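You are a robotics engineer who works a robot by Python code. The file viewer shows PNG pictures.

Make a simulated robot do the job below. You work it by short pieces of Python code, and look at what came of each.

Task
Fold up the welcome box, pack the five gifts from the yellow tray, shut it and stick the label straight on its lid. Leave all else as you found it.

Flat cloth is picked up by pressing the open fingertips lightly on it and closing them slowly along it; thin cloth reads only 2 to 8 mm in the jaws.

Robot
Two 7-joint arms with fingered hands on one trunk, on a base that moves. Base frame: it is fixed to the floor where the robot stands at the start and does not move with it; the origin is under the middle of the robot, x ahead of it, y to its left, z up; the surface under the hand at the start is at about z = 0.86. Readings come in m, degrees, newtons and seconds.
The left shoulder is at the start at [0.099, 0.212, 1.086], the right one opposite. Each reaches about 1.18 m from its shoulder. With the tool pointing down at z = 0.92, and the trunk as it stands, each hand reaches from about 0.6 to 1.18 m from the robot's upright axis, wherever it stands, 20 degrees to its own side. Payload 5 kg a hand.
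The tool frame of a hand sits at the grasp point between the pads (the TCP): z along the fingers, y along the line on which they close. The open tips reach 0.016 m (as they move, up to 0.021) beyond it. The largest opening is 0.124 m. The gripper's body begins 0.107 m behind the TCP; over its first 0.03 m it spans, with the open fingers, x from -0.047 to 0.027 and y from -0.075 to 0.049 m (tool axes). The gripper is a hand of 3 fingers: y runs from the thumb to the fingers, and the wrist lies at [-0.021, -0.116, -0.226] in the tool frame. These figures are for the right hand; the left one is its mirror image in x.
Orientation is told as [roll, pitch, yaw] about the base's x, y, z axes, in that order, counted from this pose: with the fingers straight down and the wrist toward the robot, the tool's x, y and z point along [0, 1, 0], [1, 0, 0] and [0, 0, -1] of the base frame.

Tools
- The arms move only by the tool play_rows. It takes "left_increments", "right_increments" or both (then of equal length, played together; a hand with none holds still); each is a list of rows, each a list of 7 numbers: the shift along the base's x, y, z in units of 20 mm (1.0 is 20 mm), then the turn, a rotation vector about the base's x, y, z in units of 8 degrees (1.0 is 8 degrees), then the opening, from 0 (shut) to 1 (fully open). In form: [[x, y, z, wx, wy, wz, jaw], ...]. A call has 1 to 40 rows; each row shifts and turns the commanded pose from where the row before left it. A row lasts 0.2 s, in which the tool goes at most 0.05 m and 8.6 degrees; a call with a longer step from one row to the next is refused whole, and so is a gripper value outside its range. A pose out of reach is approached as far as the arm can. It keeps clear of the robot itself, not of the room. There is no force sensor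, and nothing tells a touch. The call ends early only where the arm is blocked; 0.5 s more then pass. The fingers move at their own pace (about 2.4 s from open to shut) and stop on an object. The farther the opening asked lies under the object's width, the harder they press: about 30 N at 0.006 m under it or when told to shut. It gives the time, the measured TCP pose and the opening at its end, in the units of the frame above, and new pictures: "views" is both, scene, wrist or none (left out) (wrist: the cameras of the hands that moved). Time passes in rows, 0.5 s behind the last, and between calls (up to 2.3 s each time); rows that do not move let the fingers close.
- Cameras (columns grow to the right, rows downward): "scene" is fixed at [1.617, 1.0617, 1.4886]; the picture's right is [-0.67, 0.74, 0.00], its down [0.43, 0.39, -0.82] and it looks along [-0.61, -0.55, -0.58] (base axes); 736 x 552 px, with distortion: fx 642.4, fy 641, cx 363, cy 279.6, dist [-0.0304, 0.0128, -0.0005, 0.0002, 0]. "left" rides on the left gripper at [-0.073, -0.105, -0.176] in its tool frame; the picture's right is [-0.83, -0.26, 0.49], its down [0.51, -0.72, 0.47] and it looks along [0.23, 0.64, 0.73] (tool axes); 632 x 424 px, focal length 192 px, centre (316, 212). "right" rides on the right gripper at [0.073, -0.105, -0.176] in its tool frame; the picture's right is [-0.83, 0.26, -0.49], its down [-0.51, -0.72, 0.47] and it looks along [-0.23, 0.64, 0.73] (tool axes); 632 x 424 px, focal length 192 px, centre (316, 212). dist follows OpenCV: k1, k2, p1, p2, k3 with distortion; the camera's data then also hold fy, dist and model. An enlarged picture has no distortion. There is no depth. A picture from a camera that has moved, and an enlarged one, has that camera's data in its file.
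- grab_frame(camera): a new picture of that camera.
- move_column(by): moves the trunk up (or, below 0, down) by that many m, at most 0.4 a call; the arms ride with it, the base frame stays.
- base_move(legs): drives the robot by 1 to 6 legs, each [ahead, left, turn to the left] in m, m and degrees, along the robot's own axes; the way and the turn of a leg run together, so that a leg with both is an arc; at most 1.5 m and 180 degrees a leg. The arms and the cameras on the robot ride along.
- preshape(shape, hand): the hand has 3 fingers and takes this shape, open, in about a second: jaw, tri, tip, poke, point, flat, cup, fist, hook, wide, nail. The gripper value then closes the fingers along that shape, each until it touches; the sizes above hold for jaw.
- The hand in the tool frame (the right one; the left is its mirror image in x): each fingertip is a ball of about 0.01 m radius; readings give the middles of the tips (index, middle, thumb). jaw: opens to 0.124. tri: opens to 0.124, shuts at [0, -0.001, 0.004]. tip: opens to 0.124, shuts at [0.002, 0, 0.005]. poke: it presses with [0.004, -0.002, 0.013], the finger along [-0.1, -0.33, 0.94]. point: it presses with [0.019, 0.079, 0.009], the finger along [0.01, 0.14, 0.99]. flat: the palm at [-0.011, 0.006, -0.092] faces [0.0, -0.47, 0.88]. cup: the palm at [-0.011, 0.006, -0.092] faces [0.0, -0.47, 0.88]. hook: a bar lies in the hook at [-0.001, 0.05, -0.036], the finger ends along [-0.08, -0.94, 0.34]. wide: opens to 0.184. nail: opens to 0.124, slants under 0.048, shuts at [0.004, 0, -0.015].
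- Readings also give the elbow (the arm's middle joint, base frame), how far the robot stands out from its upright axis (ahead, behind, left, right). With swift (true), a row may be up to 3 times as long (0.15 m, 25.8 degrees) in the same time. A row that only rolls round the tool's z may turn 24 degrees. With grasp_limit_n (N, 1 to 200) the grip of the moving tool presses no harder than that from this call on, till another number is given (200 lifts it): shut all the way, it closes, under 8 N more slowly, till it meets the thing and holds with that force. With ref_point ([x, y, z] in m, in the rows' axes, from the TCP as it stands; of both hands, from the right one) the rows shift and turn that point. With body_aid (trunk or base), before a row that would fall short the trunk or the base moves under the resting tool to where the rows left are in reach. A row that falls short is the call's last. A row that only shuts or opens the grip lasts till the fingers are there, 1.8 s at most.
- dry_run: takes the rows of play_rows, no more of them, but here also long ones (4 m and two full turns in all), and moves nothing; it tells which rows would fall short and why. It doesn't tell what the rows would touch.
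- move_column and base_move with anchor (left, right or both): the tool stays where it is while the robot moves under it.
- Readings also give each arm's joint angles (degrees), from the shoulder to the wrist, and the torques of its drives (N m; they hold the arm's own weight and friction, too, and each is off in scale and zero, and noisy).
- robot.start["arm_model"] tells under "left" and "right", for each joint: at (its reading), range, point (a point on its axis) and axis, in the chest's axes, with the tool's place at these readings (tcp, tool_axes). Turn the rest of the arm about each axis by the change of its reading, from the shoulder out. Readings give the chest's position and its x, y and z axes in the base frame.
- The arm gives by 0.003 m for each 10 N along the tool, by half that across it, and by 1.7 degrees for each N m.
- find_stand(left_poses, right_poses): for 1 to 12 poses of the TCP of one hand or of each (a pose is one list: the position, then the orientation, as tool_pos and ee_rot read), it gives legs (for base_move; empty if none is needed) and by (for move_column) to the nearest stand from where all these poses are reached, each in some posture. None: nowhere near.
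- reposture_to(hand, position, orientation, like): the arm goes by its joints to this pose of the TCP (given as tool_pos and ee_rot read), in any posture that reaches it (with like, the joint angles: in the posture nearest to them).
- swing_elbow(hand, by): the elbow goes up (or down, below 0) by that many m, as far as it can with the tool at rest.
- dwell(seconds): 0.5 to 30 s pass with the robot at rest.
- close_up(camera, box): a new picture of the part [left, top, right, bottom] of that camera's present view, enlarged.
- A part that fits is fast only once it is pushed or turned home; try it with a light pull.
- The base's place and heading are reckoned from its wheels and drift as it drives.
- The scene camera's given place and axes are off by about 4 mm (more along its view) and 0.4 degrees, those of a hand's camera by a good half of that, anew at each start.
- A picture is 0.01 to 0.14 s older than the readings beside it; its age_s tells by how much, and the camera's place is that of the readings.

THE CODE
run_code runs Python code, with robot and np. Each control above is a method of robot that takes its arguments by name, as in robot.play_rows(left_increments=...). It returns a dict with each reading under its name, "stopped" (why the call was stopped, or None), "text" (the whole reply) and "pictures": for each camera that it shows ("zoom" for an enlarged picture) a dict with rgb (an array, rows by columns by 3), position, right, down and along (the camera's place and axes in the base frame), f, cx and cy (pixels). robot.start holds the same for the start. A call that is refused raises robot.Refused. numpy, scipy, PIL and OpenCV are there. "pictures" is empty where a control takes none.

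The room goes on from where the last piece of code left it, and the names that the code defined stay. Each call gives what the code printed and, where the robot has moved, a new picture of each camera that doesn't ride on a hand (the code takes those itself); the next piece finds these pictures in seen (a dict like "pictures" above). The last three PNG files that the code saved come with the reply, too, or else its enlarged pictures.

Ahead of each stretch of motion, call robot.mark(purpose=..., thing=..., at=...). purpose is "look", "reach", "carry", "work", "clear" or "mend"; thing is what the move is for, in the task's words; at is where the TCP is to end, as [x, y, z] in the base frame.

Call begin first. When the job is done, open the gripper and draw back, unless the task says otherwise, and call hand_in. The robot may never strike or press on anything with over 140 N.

Request:
begin()

```text
The code runs in /workdir/runs/start0.
clock: 0.0
left_tool_pos: [0.5231, 0.6151, 1.0314]
left_ee_rot: [0.0, 0.0, 0.0]
left_width: 0.1237
left_shape: jaw
left_fingertips: [[-0.0087, 0.0709, 0.0044], [0.0154, 0.0704, 0.0048], [-0.0004, -0.0721, 0.002]]
left_joint angles: [26.4, 69.5, 52.2, 115.4, 78.9, -99.1, 8.9]
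left_joint torques: [15.32, 39.1, 17.37, 6.02, 0.37, 1.24, -0.16]
left_elbow: [0.0971, 0.6678, 0.9408]
right_tool_pos: [0.6859, 0.0811, 1.0495]
right_ee_rot: [0.1, 0.0, 0.0]
right_width: 0.1236
right_shape: jaw
right_fingertips: [[0.0095, 0.0707, 0.0037], [-0.016, 0.0721, 0.0057], [-0.0002, -0.0722, 0.0024]]
right_joint angles: [120.5, 17.6, -59.3, 111.8, 54.5, -115.2, 74.7]
right_joint torques: [24.33, 0.86, 18.83, -2.88, -0.88, -0.29, -0.08]
right_elbow: [0.5635, -0.3282, 1.0586]
trunk travel left (down, up): [-0.275, 0.288]
robot x, y, heading: [0.0009, -0.0035, 0.2]
stands out: [0.782, 0.297, 0.751, 0.41]
chest position: [0.0829, -0.0012, 1.0986]
chest axes: [[0.8074, 0.0, -0.59], [0.0, 1.0, 0.0], [0.59, 0.0, 0.8074]]
at 0 s; pictures: scene
```

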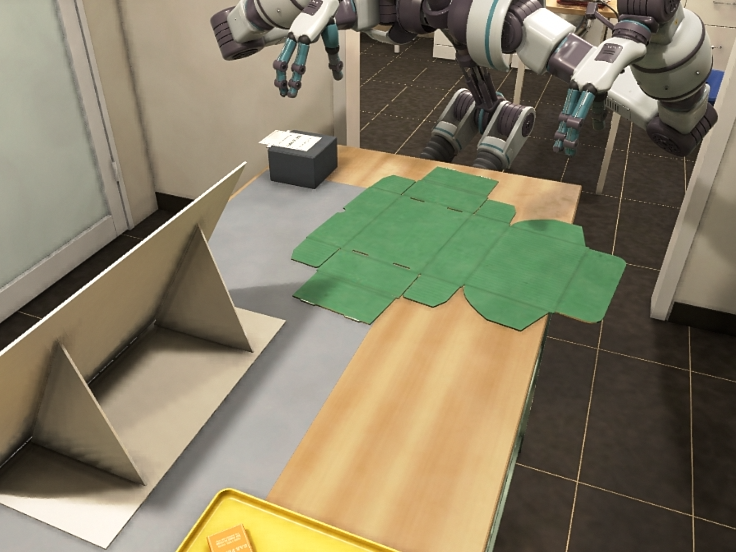

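```python
import numpy as np, cv2
from PIL import Image
print(robot.start.keys())
print(robot.start['text'])
print(robot.start['arm_model'])
for c in ['left','right','scene']:
    r=robot.grab_frame(camera=c)
    p=r['pictures'][c]
    print(c,{k:v for k,v in p.items() if k!='rgb'})
    Image.fromarray(p['rgb']).resize((p['rgb'].shape[1]*2,p['rgb'].shape[0]*2),Image.LANCZOS).save(c+'0.png')
```

```text
dict_keys(['stopped', 'text', 'clock', 'left_tool_pos', 'left_ee_rot', 'left_width', 'left_shape', 'left_fingertips', 'left_joint angles', 'left_joint torques', 'left_elbow', 'right_tool_pos', 'right_ee_rot', 'right_width', 'right_shape', 'right_fingertips', 'right_joint angles', 'right_joint torques', 'right_elbow', 'trunk travel left (down, up)', 'robot x, y, heading', 'stands out', 'chest position', 'chest axes', 'pictures', 'arm_model'])
clock: 0.0
left_tool_pos: [0.5231, 0.6151, 1.0314]
left_ee_rot: [0.0, 0.0, 0.0]
left_width: 0.1237
left_shape: jaw
left_fingertips: [[-0.0087, 0.0709, 0.0044], [0.0154, 0.0704, 0.0048], [-0.0004, -0.0721, 0.002]]
left_joint angles: [26.4, 69.5, 52.2, 115.4, 78.9, -99.1, 8.9]
left_joint torques: [15.32, 39.1, 17.37, 6.02, 0.37, 1.24, -0.16]
left_elbow: [0.0971, 0.6678, 0.9408]
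right_tool_pos: [0.6859, 0.0811, 1.0495]
right_ee_rot: [0.1, 0.0, 0.0]
right_width: 0.1236
right_shape: jaw
right_fingertips: [[0.0095, 0.0707, 0.0037], [-0.016, 0.0721, 0.0057], [-0.0002, -0.0722, 0.0024]]
right_joint angles: [120.5, 17.6, -59.3, 111.8, 54.5, -115.2, 74.7]
right_joint torques: [24.33, 0.86, 18.83, -2.88, -0.88, -0.29, -0.08]
right_elbow: [0.5635, -0.3282, 1.0586]
trunk travel left (down, up): [-0.275, 0.288]
robot x, y, heading: [0.0009, -0.0035, 0.2]
stands out: [0.782, 0.297, 0.751, 0.41]
chest position: [0.0829, -0.0012, 1.0986]
chest axes: [[0.8074, 0.0, -0.59], [0.0, 1.0, 0.0], [0.59, 0.0, 0.8074]]
{'left': {'at': [26.42, 69.49, 52.22, 115.45, 78.89, -99.13, 8.88], 'range': [[-66.0, 170.0], [-23.0, 147.0], [-147.0, 147.0], [2.0, 144.0], [-164.0, 164.0], [-115.0, 115.0], [-172.0, 172.0]], 'point': [[0.02, 0.1279, 0.0], [0.02, 0.2117, 0.0], [0.0424, 0.3461, -0.045], [0.1025, 0.6697, -0.1165], [0.1294, 0.6829, 0.0262], [0.1688, 0.6371, 0.3203], [0.2214, 0.6371, 0.3044]], 'axis': [[0.0, -1.0, 0.0], [0.8955, 0.0, 0.445], [-0.1559, -0.9366, 0.3138], [0.9631, -0.2147, -0.1622], [-0.131, 0.1523, -0.9796], [-0.045, -0.988, -0.1476], [-0.957, 0.0003, 0.2899]], 'slides': [False, False, False, False, False, False, False], 'tcp': [0.3953, 0.6157, 0.2065], 'tool_axes': [[0.0002, 1.0, -0.0001], [0.8075, -0.0001, 0.5898], [0.5898, -0.0002, -0.8075]]}, 'right': {'at': [120.45, 17.61, -59.29, 111.84, 54.47, -115.16, 74.74], 'range': [[-66.0, 170.0], [-23.0, 147.0], [-147.0, 147.0], [2.0, 144.0], [-164.0, 164.0], [-115.0, 115.0], [-172.0, 172.0]], 'point': [[0.02, -0.128, 0.0], [0.02, -0.2117, 0.0], [0.1379, -0.2552, 0.0693], [0.4118, -0.3271, 0.2516], [0.391, -0.2028, 0.325], [0.2896, 0.0594, 0.4305], [0.3422, 0.0594, 0.4146]], 'axis': [[0.0, -1.0, 0.0], [0.5068, 0.0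, -0.8621], [0.8217, -0.3026, 0.483], [-0.5689, -0.4868, 0.6628], [-0.3378, 0.8732, 0.3514], [0.2796, -0.2634, 0.9233], [0.9571, -0.0001, -0.2899]], 'slides': [False, False, False, False, False, False, False], 'tcp': [0.5161, 0.0807, 0.3168], 'tool_axes': [[0.0002, 1.0, 0.0001], [0.8075, -0.0002, 0.5899], [0.5899, 0.0, -0.8075]]}}
left {'position': array([0.4182, 0.5432, 1.2071]), 'right': array([-0.262 , -0.83  , -0.4923]), 'down': array([-0.7216,  0.5072, -0.4711]), 'along': array([ 0.6408,  0.2319, -0.7318]), 'f': 192.4, 'cx': 316.0, 'cy': 212.0, 'age_s': 0.035}
right {'position': array([0.5827, 0.1529, 1.2259]), 'right': array([ 0.2635, -0.8301,  0.4916]), 'down': array([-0.7212, -0.5079, -0.471 ]), 'along': array([ 0.6406, -0.2304, -0.7325]), 'f': 192.4, 'cx': 316.0, 'cy': 212.0, 'age_s': 0.048}
scene {'position': array([1.617 , 1.0617, 1.4886]), 'right': array([-0.6723,  0.7403,  0.    ]), 'down': array([ 0.4263,  0.3871, -0.8176]), 'along': array([-0.6053, -0.5496, -0.5758]), 'f': 642.4, 'cx': 363.0, 'cy': 279.6, 'fy': 641.0, 'dist': array([-0.0304,  0.0128, -0.0005,  0.0002,  0.    ]), 'model': 'radial', 'age_s': 0.103}
at 0 s; pictures: left0.png, right0.png, scene0.png
```

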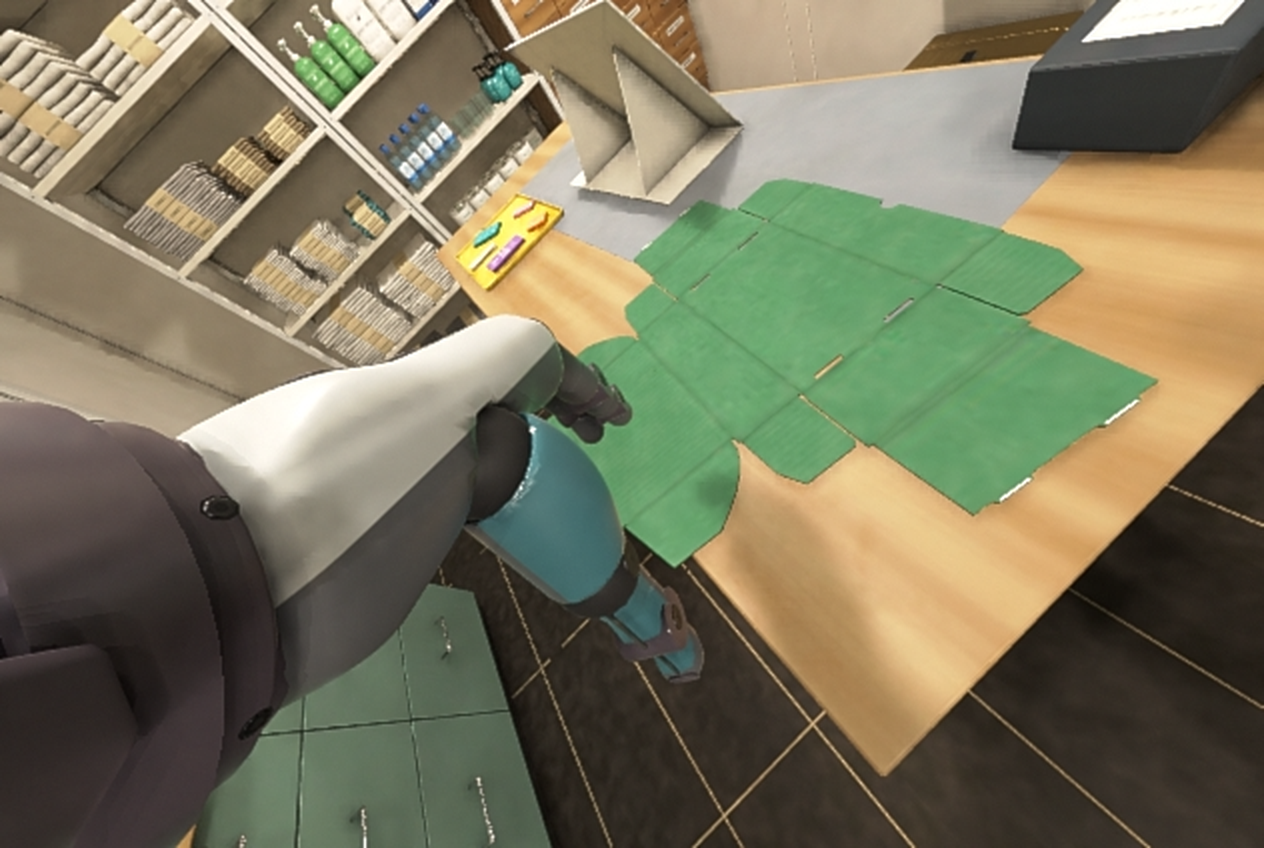

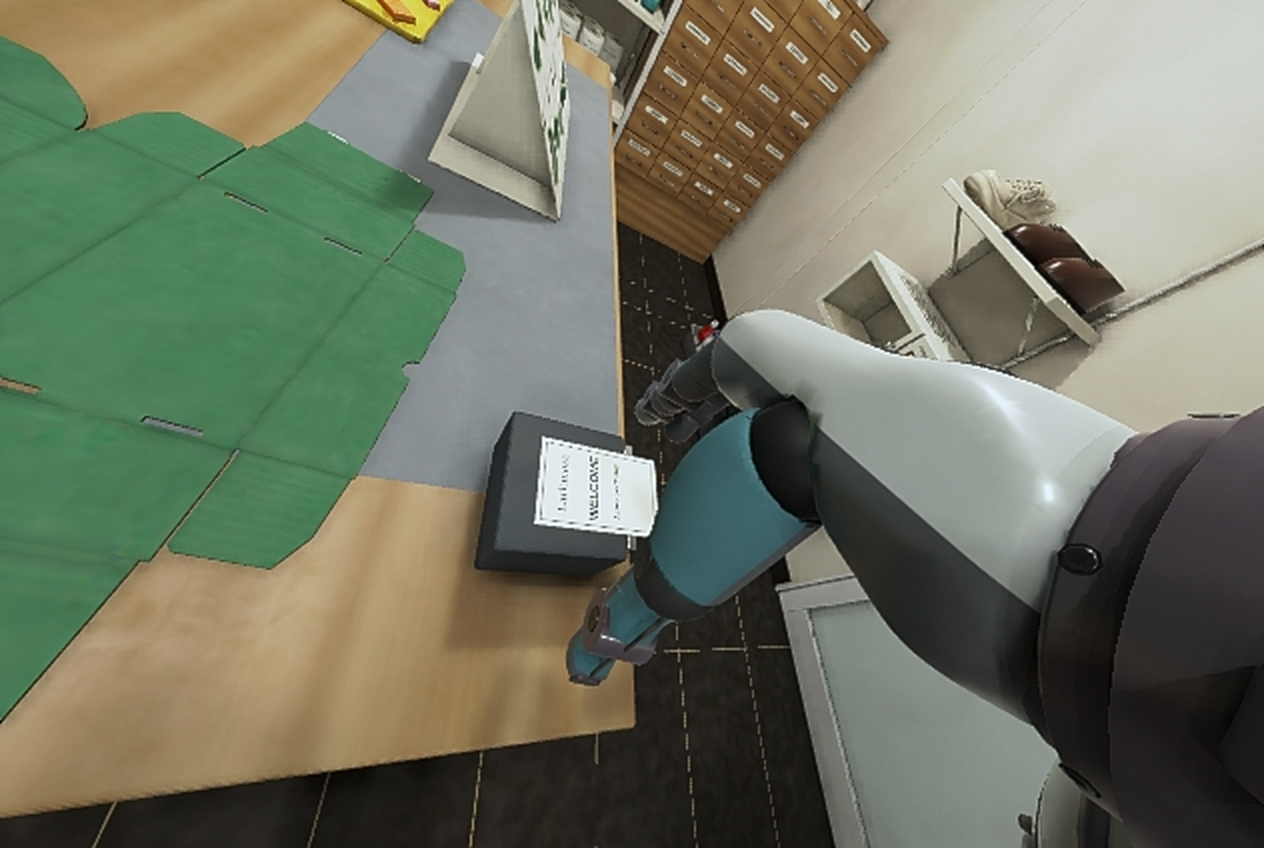

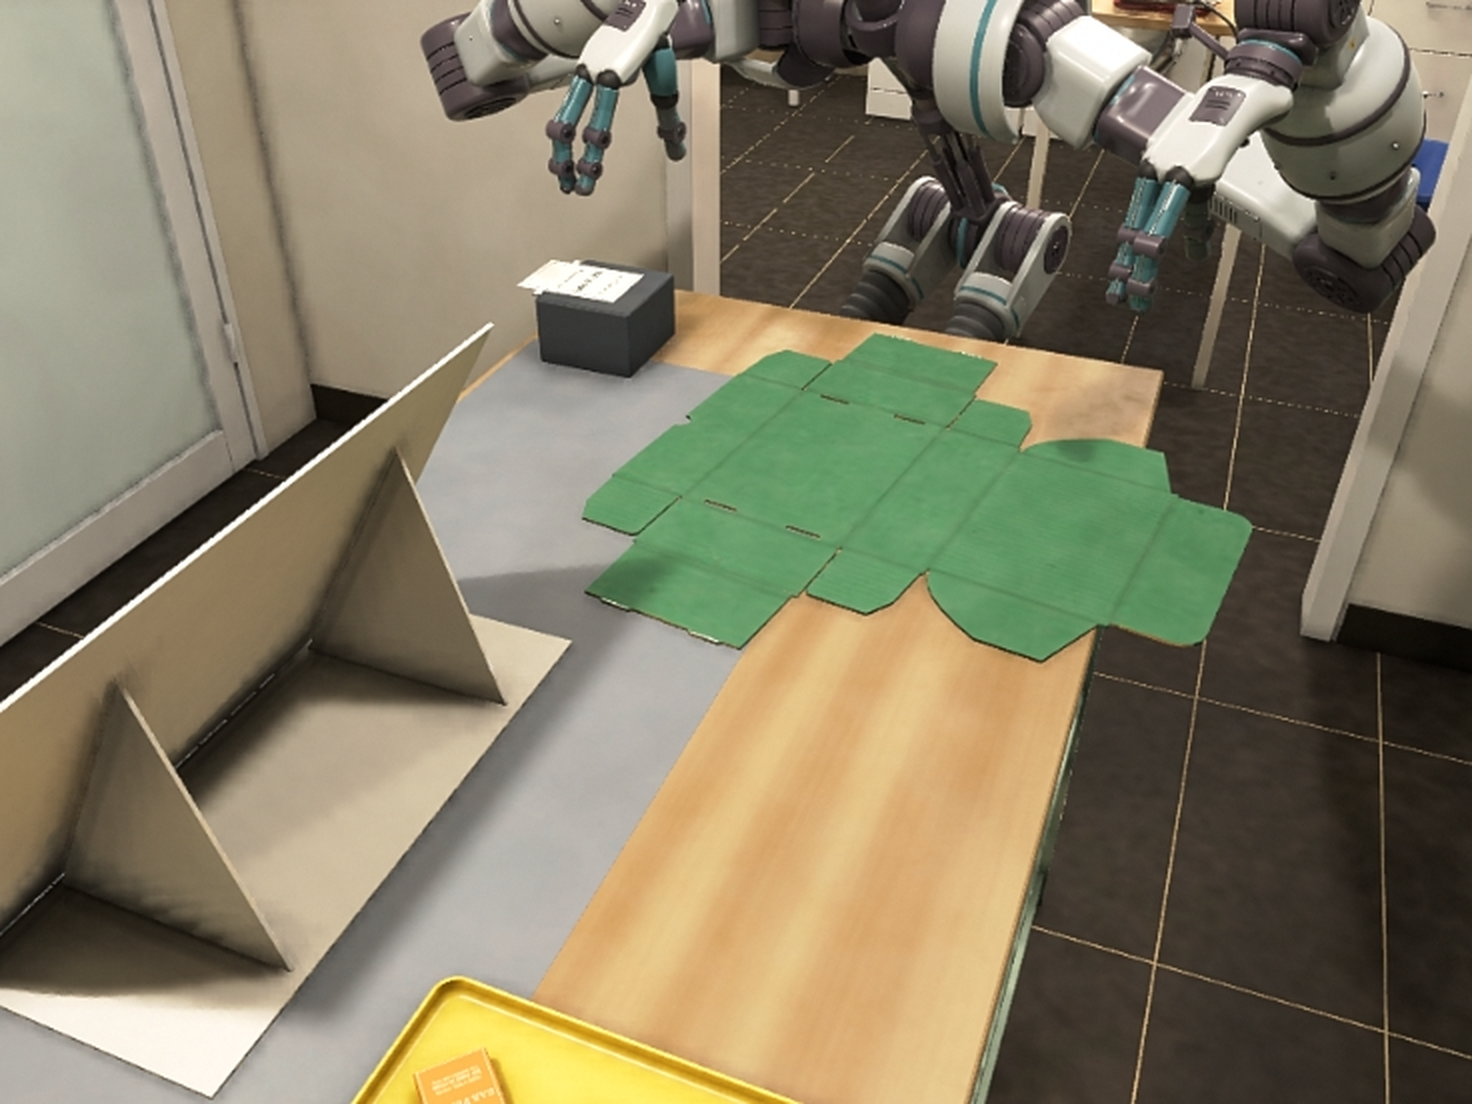

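```python
P0={c:robot.grab_frame(camera=c)['pictures'][c] for c in ['left','right','scene']}
def zoom(cam,box,name):
    r=robot.close_up(camera=cam,box=box)
    p=r['pictures']['zoom']
    Image.fromarray(p['rgb']).save(name)
    print(name,p['rgb'].shape,{k:v for k,v in p.items() if k!='rgb'})
    return p
Z={}
Z['s1']=zoom('scene',[280,150,480,340],'z1.png')
Z['s2']=zoom('scene',[440,160,640,340],'z2.png')
Z['l1']=zoom('left',[210,80,300,160],'z3.png')
```

```text
z1.png (550, 736, 3) {'position': array([1.617 , 1.0617, 1.4886]), 'right': array([-0.6723,  0.7403,  0.    ]), 'down': array([ 0.4263,  0.3871, -0.8176]), 'along': array([-0.6053, -0.5496, -0.5758]), 'f': 1854.2, 'cx': 318.7, 'cy': 375.4, 'age_s': 0.103}
z2.png (550, 736, 3) {'position': array([1.617 , 1.0617, 1.4886]), 'right': array([-0.6723,  0.7403,  0.    ]), 'down': array([ 0.4263,  0.3871, -0.8176]), 'along': array([-0.6053, -0.5496, -0.5758]), 'f': 1948.6, 'cx': -171.5, 'cy': 365.5, 'age_s': 0.103}
z3.png (424, 632, 3) {'position': array([0.4182, 0.5432, 1.2071]), 'right': array([-0.262 , -0.83  , -0.4923]), 'down': array([-0.7216,  0.5072, -0.4711]), 'along': array([ 0.6408,  0.2319, -0.7318]), 'f': 1019.6, 'cx': 639.3, 'cy': 699.6, 'age_s': 0.035}
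at 0 s; pictures: z1.png, z2.png, z3.png
```

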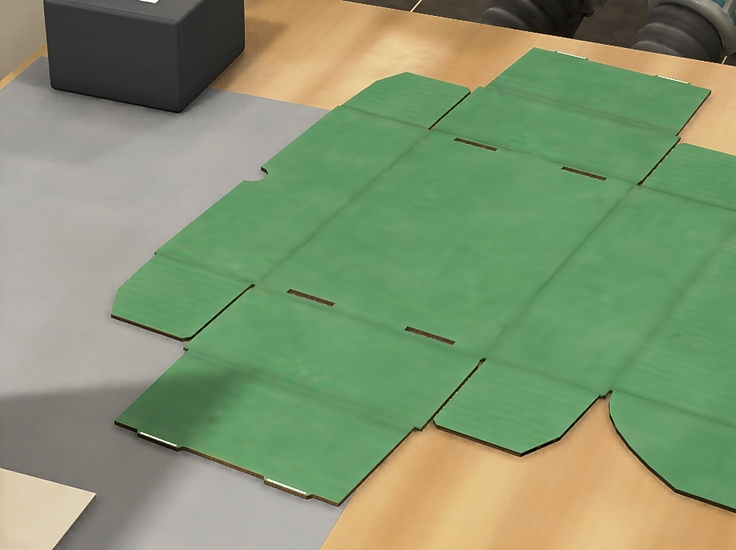

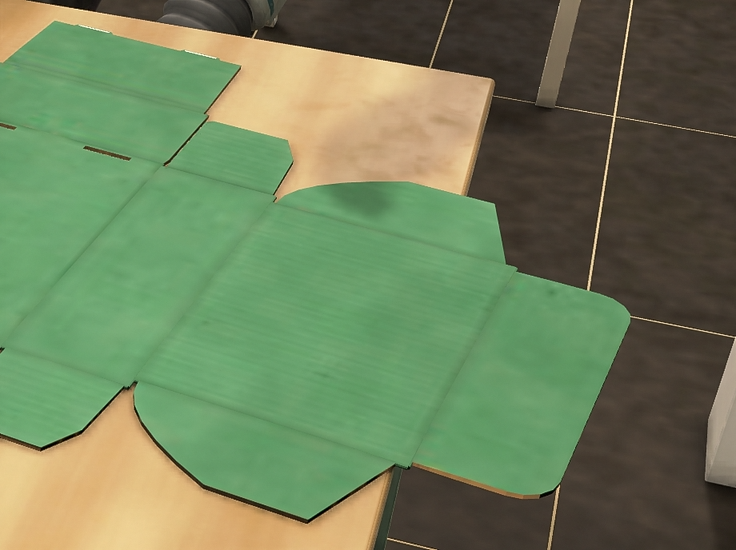

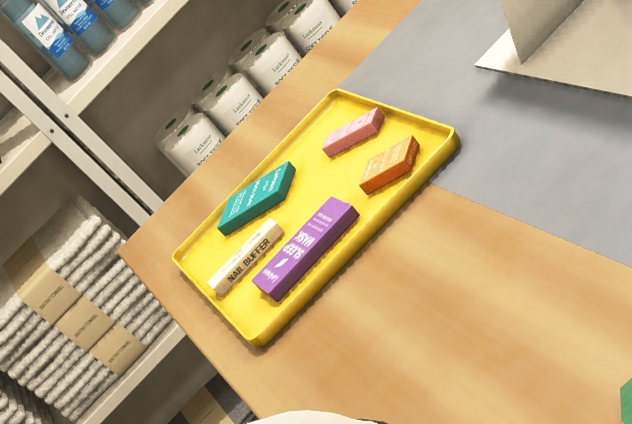

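```python
def proj(p,X):
    X=np.asarray(X,float); d=X-p['position']
    x=d@p['right']; y=d@p['down']; z=d@p['along']
    x=x/z; y=y/z
    if p.get('dist') is not None:
        k1,k2,p1,p2,k3=p['dist']; r2=x*x+y*y
        k=1+k1*r2+k2*r2*r2+k3*r2**3
        x,y=x*k+2*p1*x*y+p2*(r2+2*x*x), y*k+p1*(r2+2*y*y)+2*p2*x*y
    u=p['f']*x+p['cx']; v=p.get('fy',p['f'])*y+p['cy']
    u=np.where(z>0,u,-1e4)
    return np.stack([u,v],-1)
def ray(p,uv):
    x=(uv[0]-p['cx'])/p['f']; y=(uv[1]-p['cy'])/p.get('fy',p['f'])
    if p.get('dist') is not None:
        q=cv2.undistortPoints(np.array([[[x,y]]],float),np.eye(3),np.array(p['dist']))[0,0]; x,y=q
    d=p['right']*x+p['down']*y+p['along']
    return p['position'],d/np.linalg.norm(d)
def onz(p,uv,z):
    o,d=ray(p,uv); return o+d*(z-o[2])/d[2]
def tri(*pairs):
    A=np.zeros((3,3));b=np.zeros(3);R=[]
    for p,uv in pairs:
        o,d=ray(p,uv);M=np.eye(3)-np.outer(d,d);A+=M;b+=M@o;R.append((o,M))
    X=np.linalg.solve(A,b)
    return X,[round(float(np.linalg.norm(M@(X-o))),4) for o,M in R]
def rect(p,z,x0,x1,y0,y1,s=0.001,grid=0.05):
    # image up = +x ; image left = +y
    xs=np.arange(x1,x0,-s); ys=np.arange(y1,y0,-s)
    Y,X=np.meshgrid(ys,xs)
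    uv=proj(p,np.stack([X,Y,np.full_like(X,z)],-1)).astype(np.float32)
    im=cv2.remap(p['rgb'],uv[...,0],uv[...,1],cv2.INTER_CUBIC)
    if grid:
        for gx in np.arange(np.ceil(x0/grid)*grid,x1,grid):
            r=int(round((x1-gx)/s)); cv2.line(im,(0,r),(12,r),(255,0,0),1); cv2.putText(im,'%.2f'%gx,(14,r+4),0,0.4,(255,0,0),1)
            for gy in np.arange(np.ceil(y0/grid)*grid,y1,grid):
                cv2.circle(im,(int(round((y1-gy)/s)),r),1,(255,0,0),-1)
        for gy in np.arange(np.ceil(y0/grid)*grid,y1,grid):
            c=int(round((y1-gy)/s)); cv2.line(im,(c,0),(c,12),(255,0,0),1); cv2.putText(im,'%.2f'%gy,(c-14,24),0,0.4,(255,0,0),1)
    return im
for c in ['scene','left','right']:
    Image.fromarray(rect(P0[c],0.86,0.3,1.75,-0.2,1.1,0.00125,0.1)).save('r_'+c+'.png')
```

```text
at 0 s; pictures: r_scene.png, r_left.png, r_right.png
```

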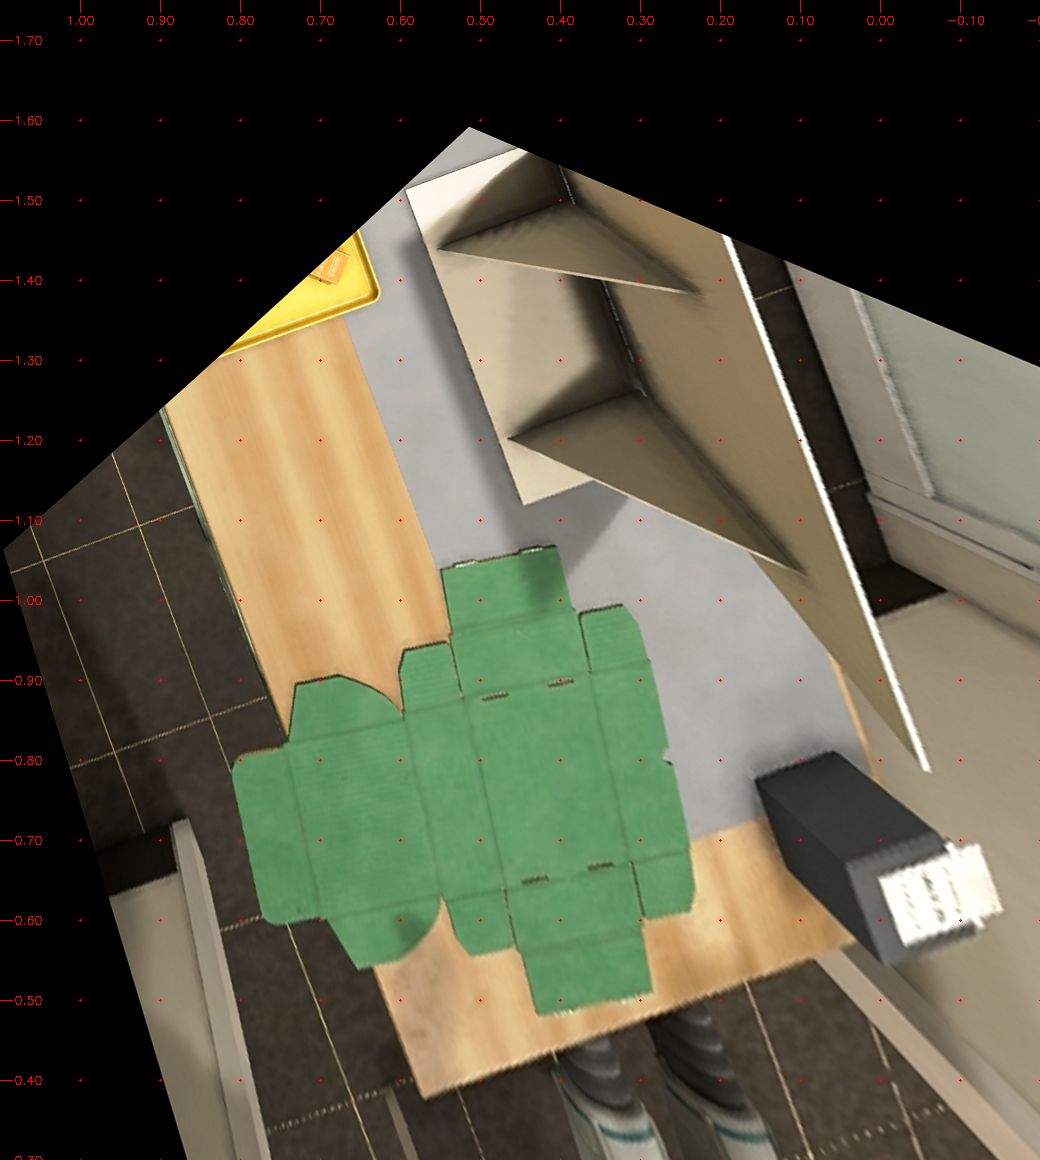

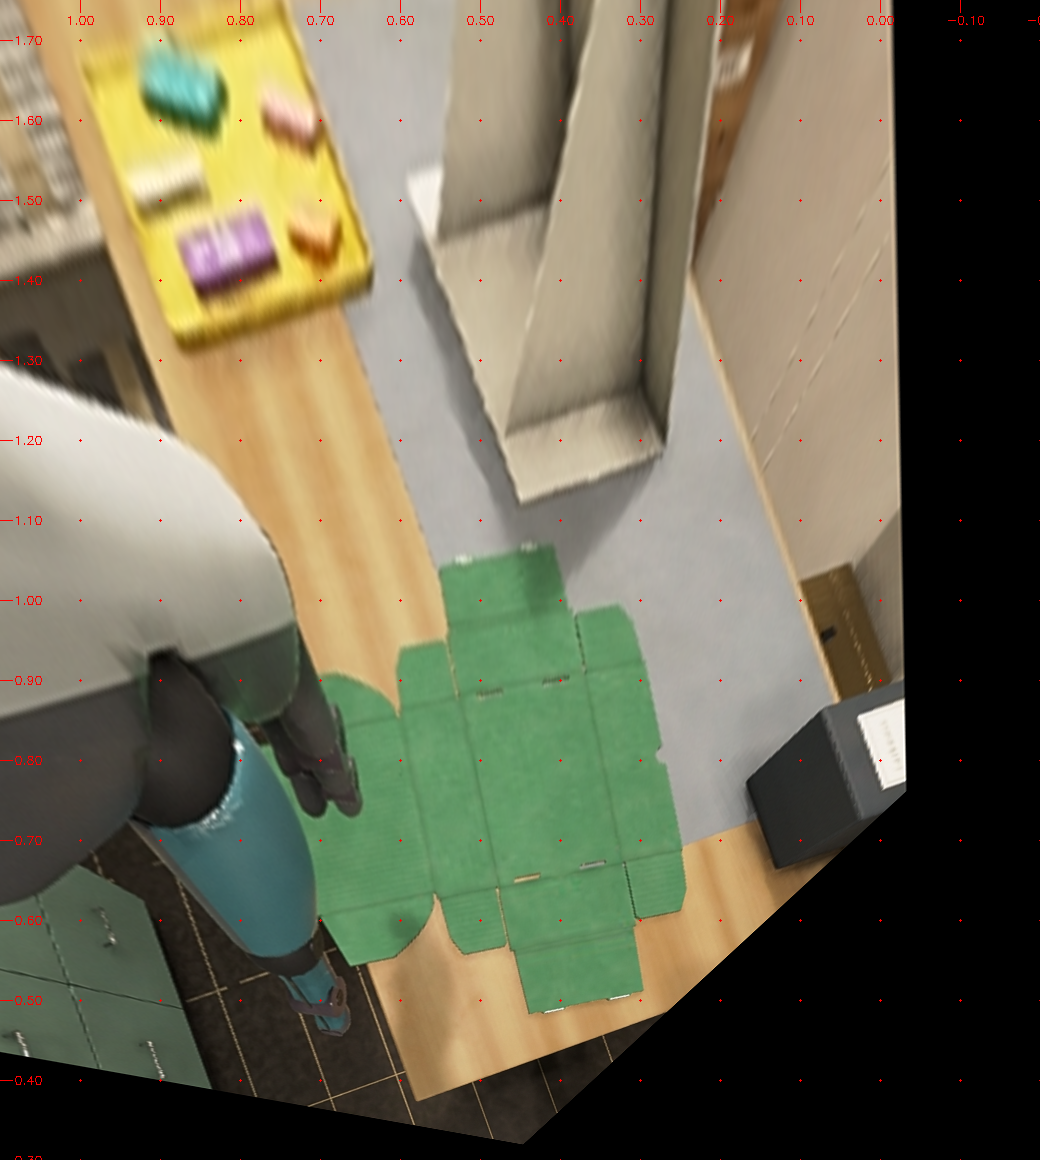

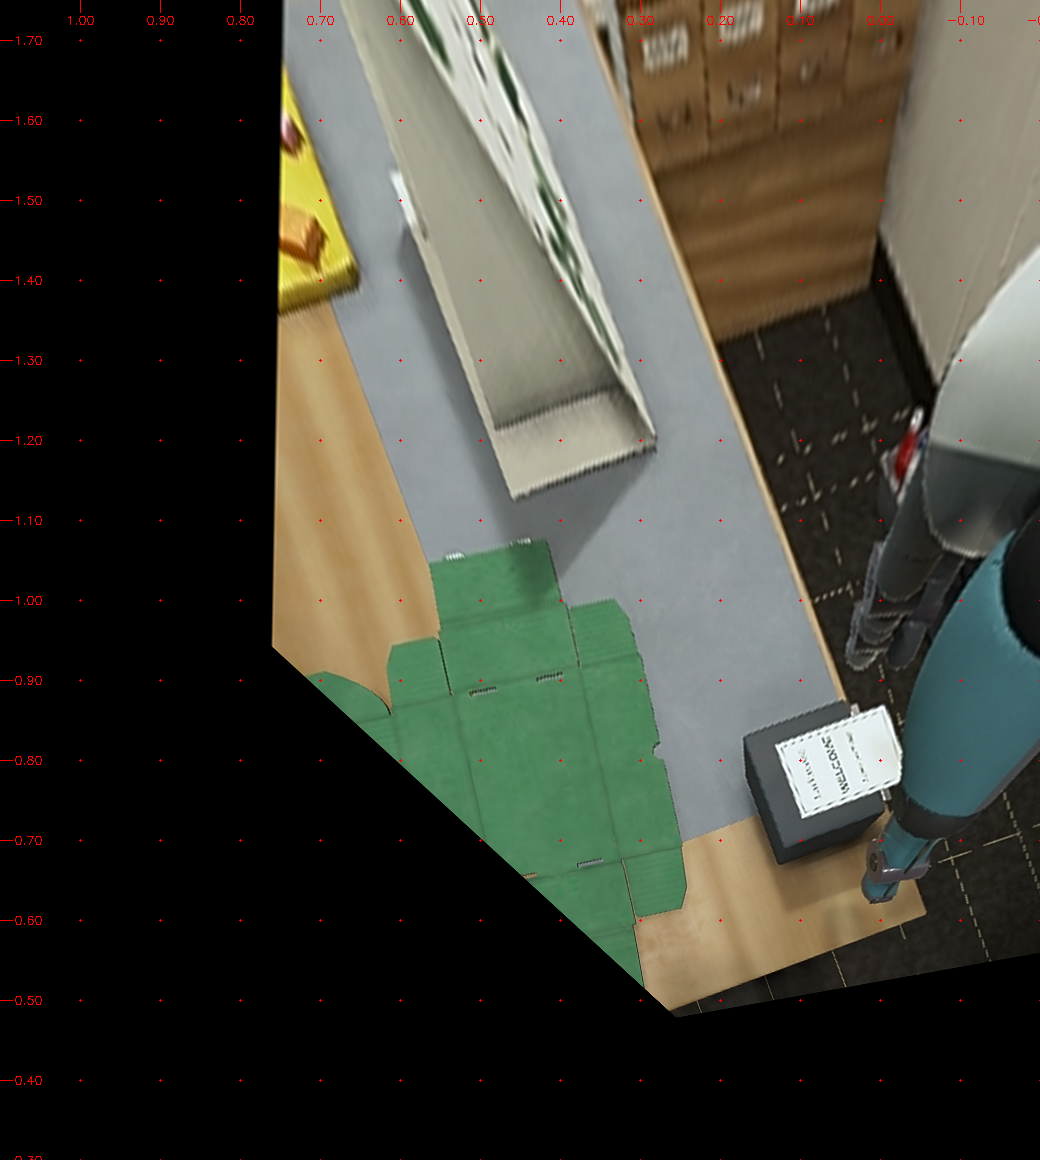

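```python
Z['r1']=zoom('right',[240,0,300,112],'z1.png')
Z['r2']=zoom('right',[230,195,340,300],'z2.png')
Z['s3']=zoom('scene',[245,115,355,200],'z3.png')
```

```text
z1.png (424, 632, 3) {'position': array([0.5827, 0.1529, 1.2259]), 'right': array([ 0.2635, -0.8301,  0.4916]), 'down': array([-0.7212, -0.5079, -0.471 ]), 'along': array([ 0.6406, -0.2304, -0.7325]), 'f': 728.3, 'cx': 490.1, 'cy': 802.6, 'age_s': 0.048}
z2.png (424, 632, 3) {'position': array([0.5827, 0.1529, 1.2259]), 'right': array([ 0.2635, -0.8301,  0.4916]), 'down': array([-0.7212, -0.5079, -0.471 ]), 'along': array([ 0.6406, -0.2304, -0.7325]), 'f': 776.8, 'cx': 441.2, 'cy': 68.6, 'age_s': 0.048}
z3.png (550, 736, 3) {'position': array([1.617 , 1.0617, 1.4886]), 'right': array([-0.6723,  0.7403,  0.    ]), 'down': array([ 0.4263,  0.3871, -0.8176]), 'along': array([-0.6053, -0.5496, -0.5758]), 'f': 4134.3, 'cx': 774.6, 'cy': 1064.1, 'age_s': 0.103}
at 0 s; pictures: z1.png, z2.png, z3.png
```

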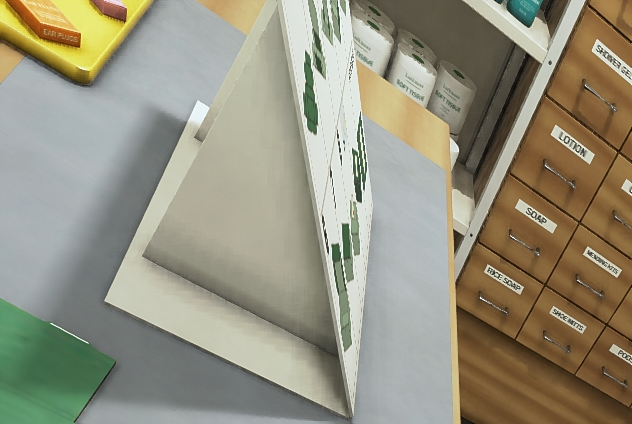

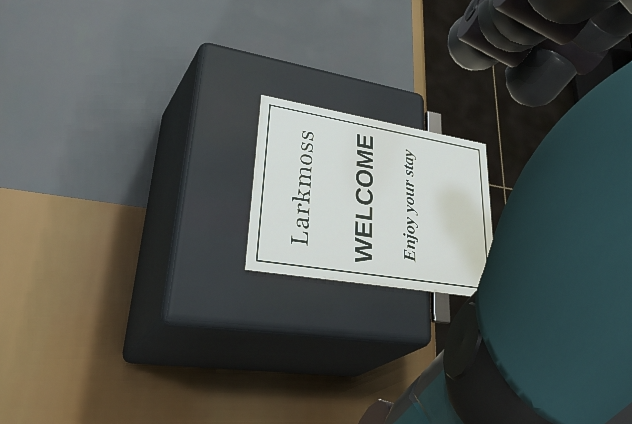

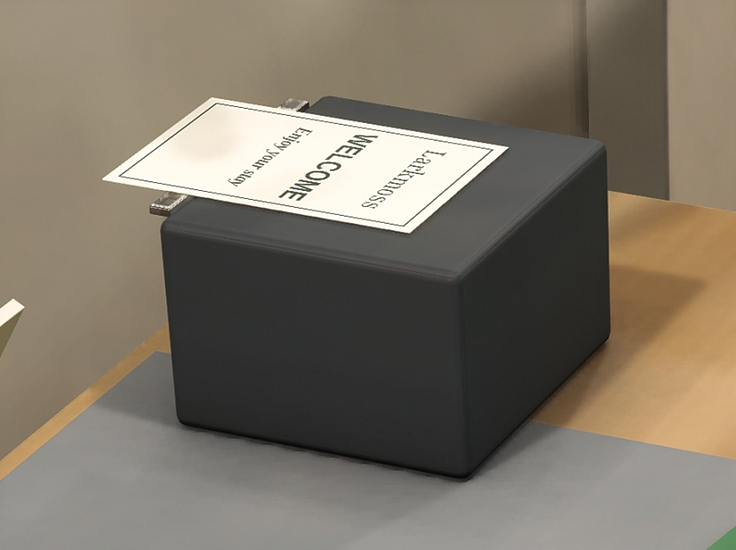

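```python
ims=[rect(P0[c],0.0,-1.5,3.5,-2.0,2.6,0.005,0.5) for c in ['scene','left','right']]
for im,c in zip(ims,['scene','left','right']):
    Image.fromarray(im).save('f_'+c+'.png')
```

```text
at 0 s; pictures: f_scene.png, f_left.png, f_right.png
```

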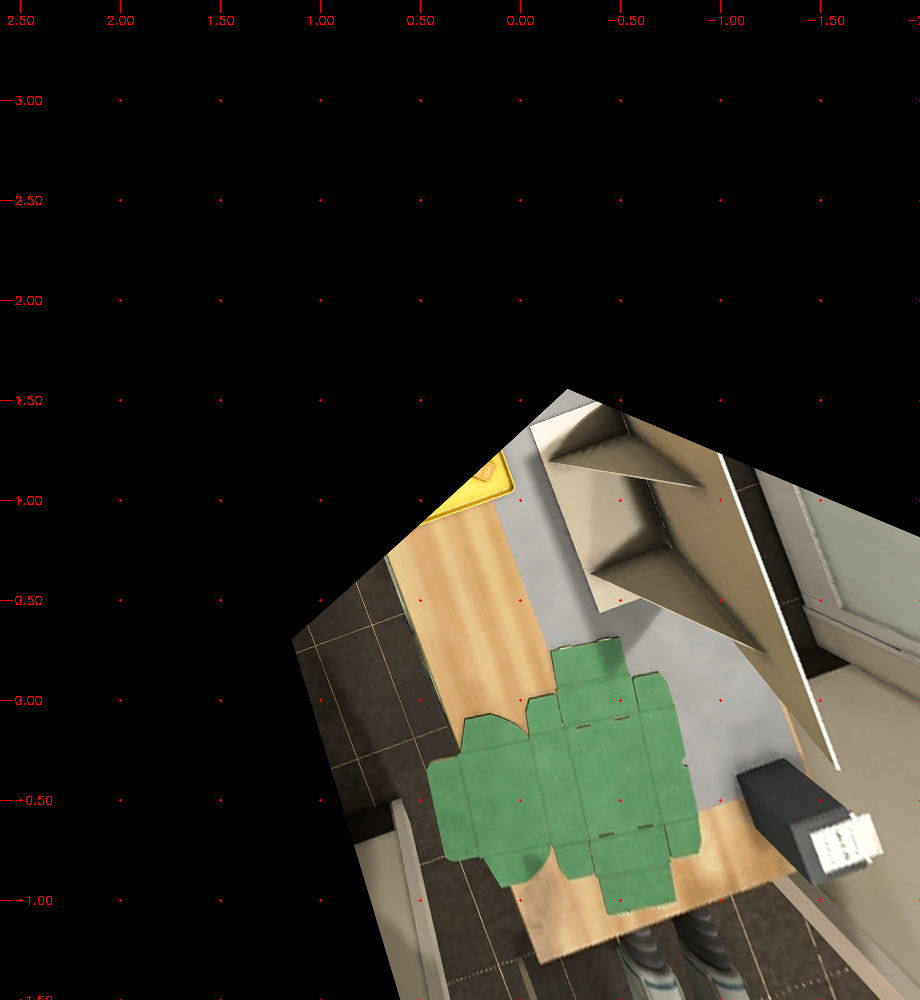

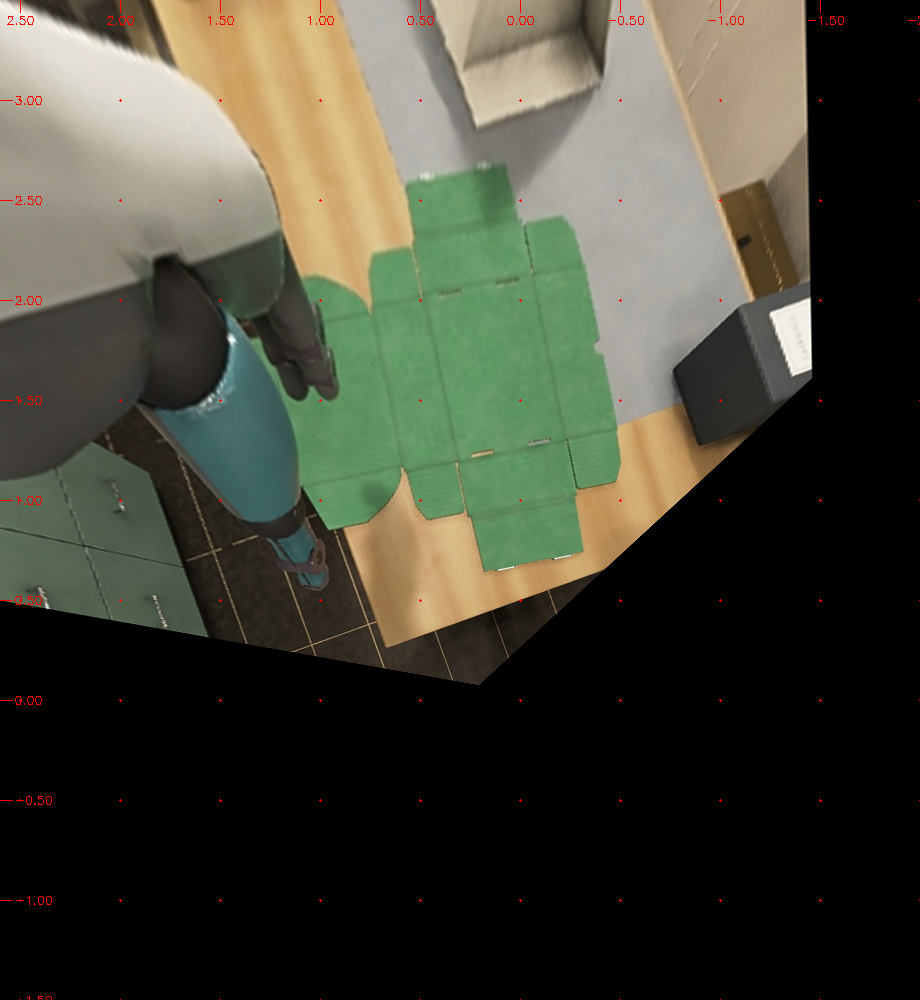

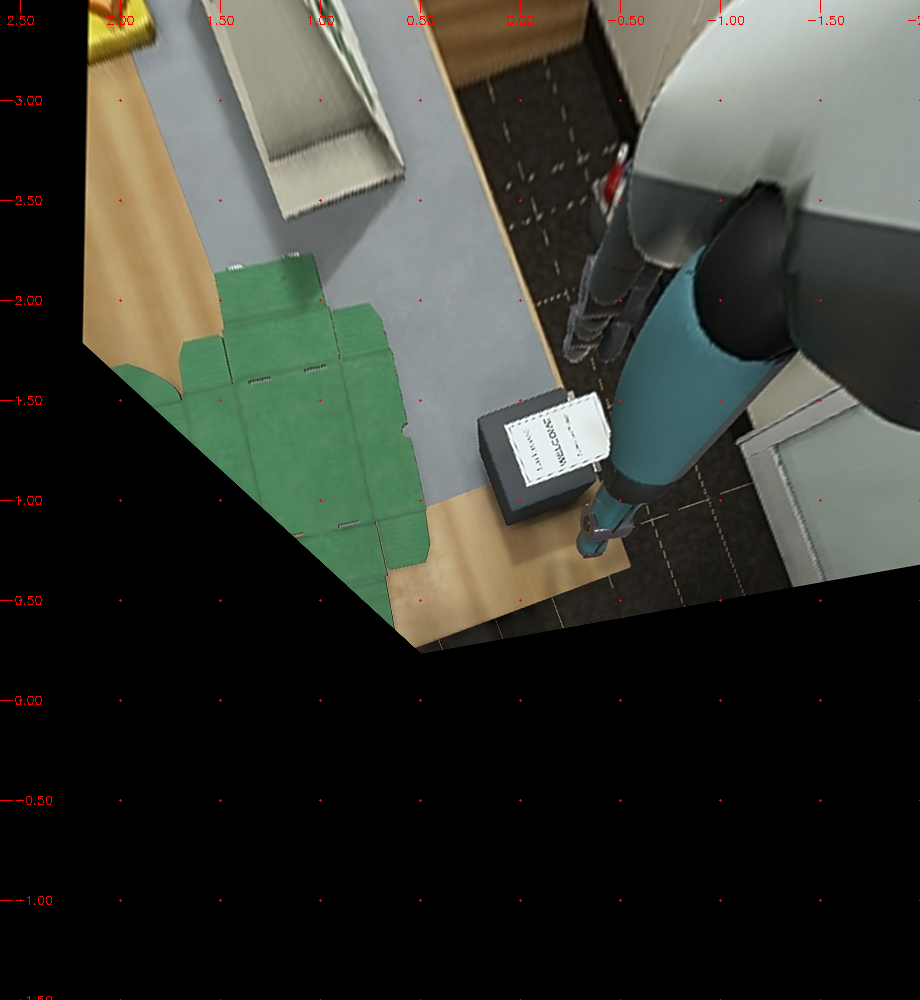

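```python
def zoom(cam,box,name=None):
    r=robot.close_up(camera=cam,box=[int(round(b)) for b in box])
    p=r['pictures']['zoom']
    if name: Image.fromarray(p['rgb']).save(name)
    return p
def tiles(cam,box,k=3):
    W,H=(736,552) if cam=='scene' else (632,424)
    w,h=W/k,H/k; out=[]
    nx=max(1,int(np.ceil((box[2]-box[0]-10)/(w-10)))); ny=max(1,int(np.ceil((box[3]-box[1]-10)/(h-10))))
    for i in range(nx):
        for j in range(ny):
            l=min(box[0]+i*(w-10),W-w); t=min(box[1]+j*(h-10),H-h)
            out.append(zoom(cam,[l,t,l+w,t+h]))
    return out
def mosaic(ps,O,ex,ey,w,h,s):
    # pixel (c,r) -> O+ex*c*s+ey*r*s
    C,R=np.meshgrid(np.arange(int(w/s))*s,np.arange(int(h/s))*s)
    X=np.asarray(O)+C[...,None]*np.asarray(ex)+R[...,None]*np.asarray(ey)
    im=np.zeros(C.shape+(3,),np.uint8); best=np.zeros(C.shape)
    for p in ps:
        uv=proj(p,X).astype(np.float32); H,W=p['rgb'].shape[:2]
        m=np.minimum(np.minimum(uv[...,0],W-1-uv[...,0]),np.minimum(uv[...,1],H-1-uv[...,1]))
        t=cv2.remap(p['rgb'],uv[...,0],uv[...,1],cv2.INTER_CUBIC)
        k=m>best; im[k]=t[k]; best[k]=m[k]
    return im
T0={'scene':tiles('scene',[250,120,640,340],4),'left':tiles('left',[280,80,590,290],4),'right':tiles('right',[0,10,340,370],4)}
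th=np.radians(11.5); U=np.array([np.cos(th),np.sin(th),0]); V=np.array([-np.sin(th),np.cos(th),0]); EZ=np.array([0,0,1.])
C0=np.array([0.777,0.420,0.862])
for c in T0:
    im=mosaic(T0[c],C0-0.32*U+0.40*V,U,-V,0.64,0.58,0.0005)
    Image.fromarray(im).save('m_'+c+'.png')
```

```text
at 0 s; pictures: m_scene.png, m_left.png, m_right.png
```

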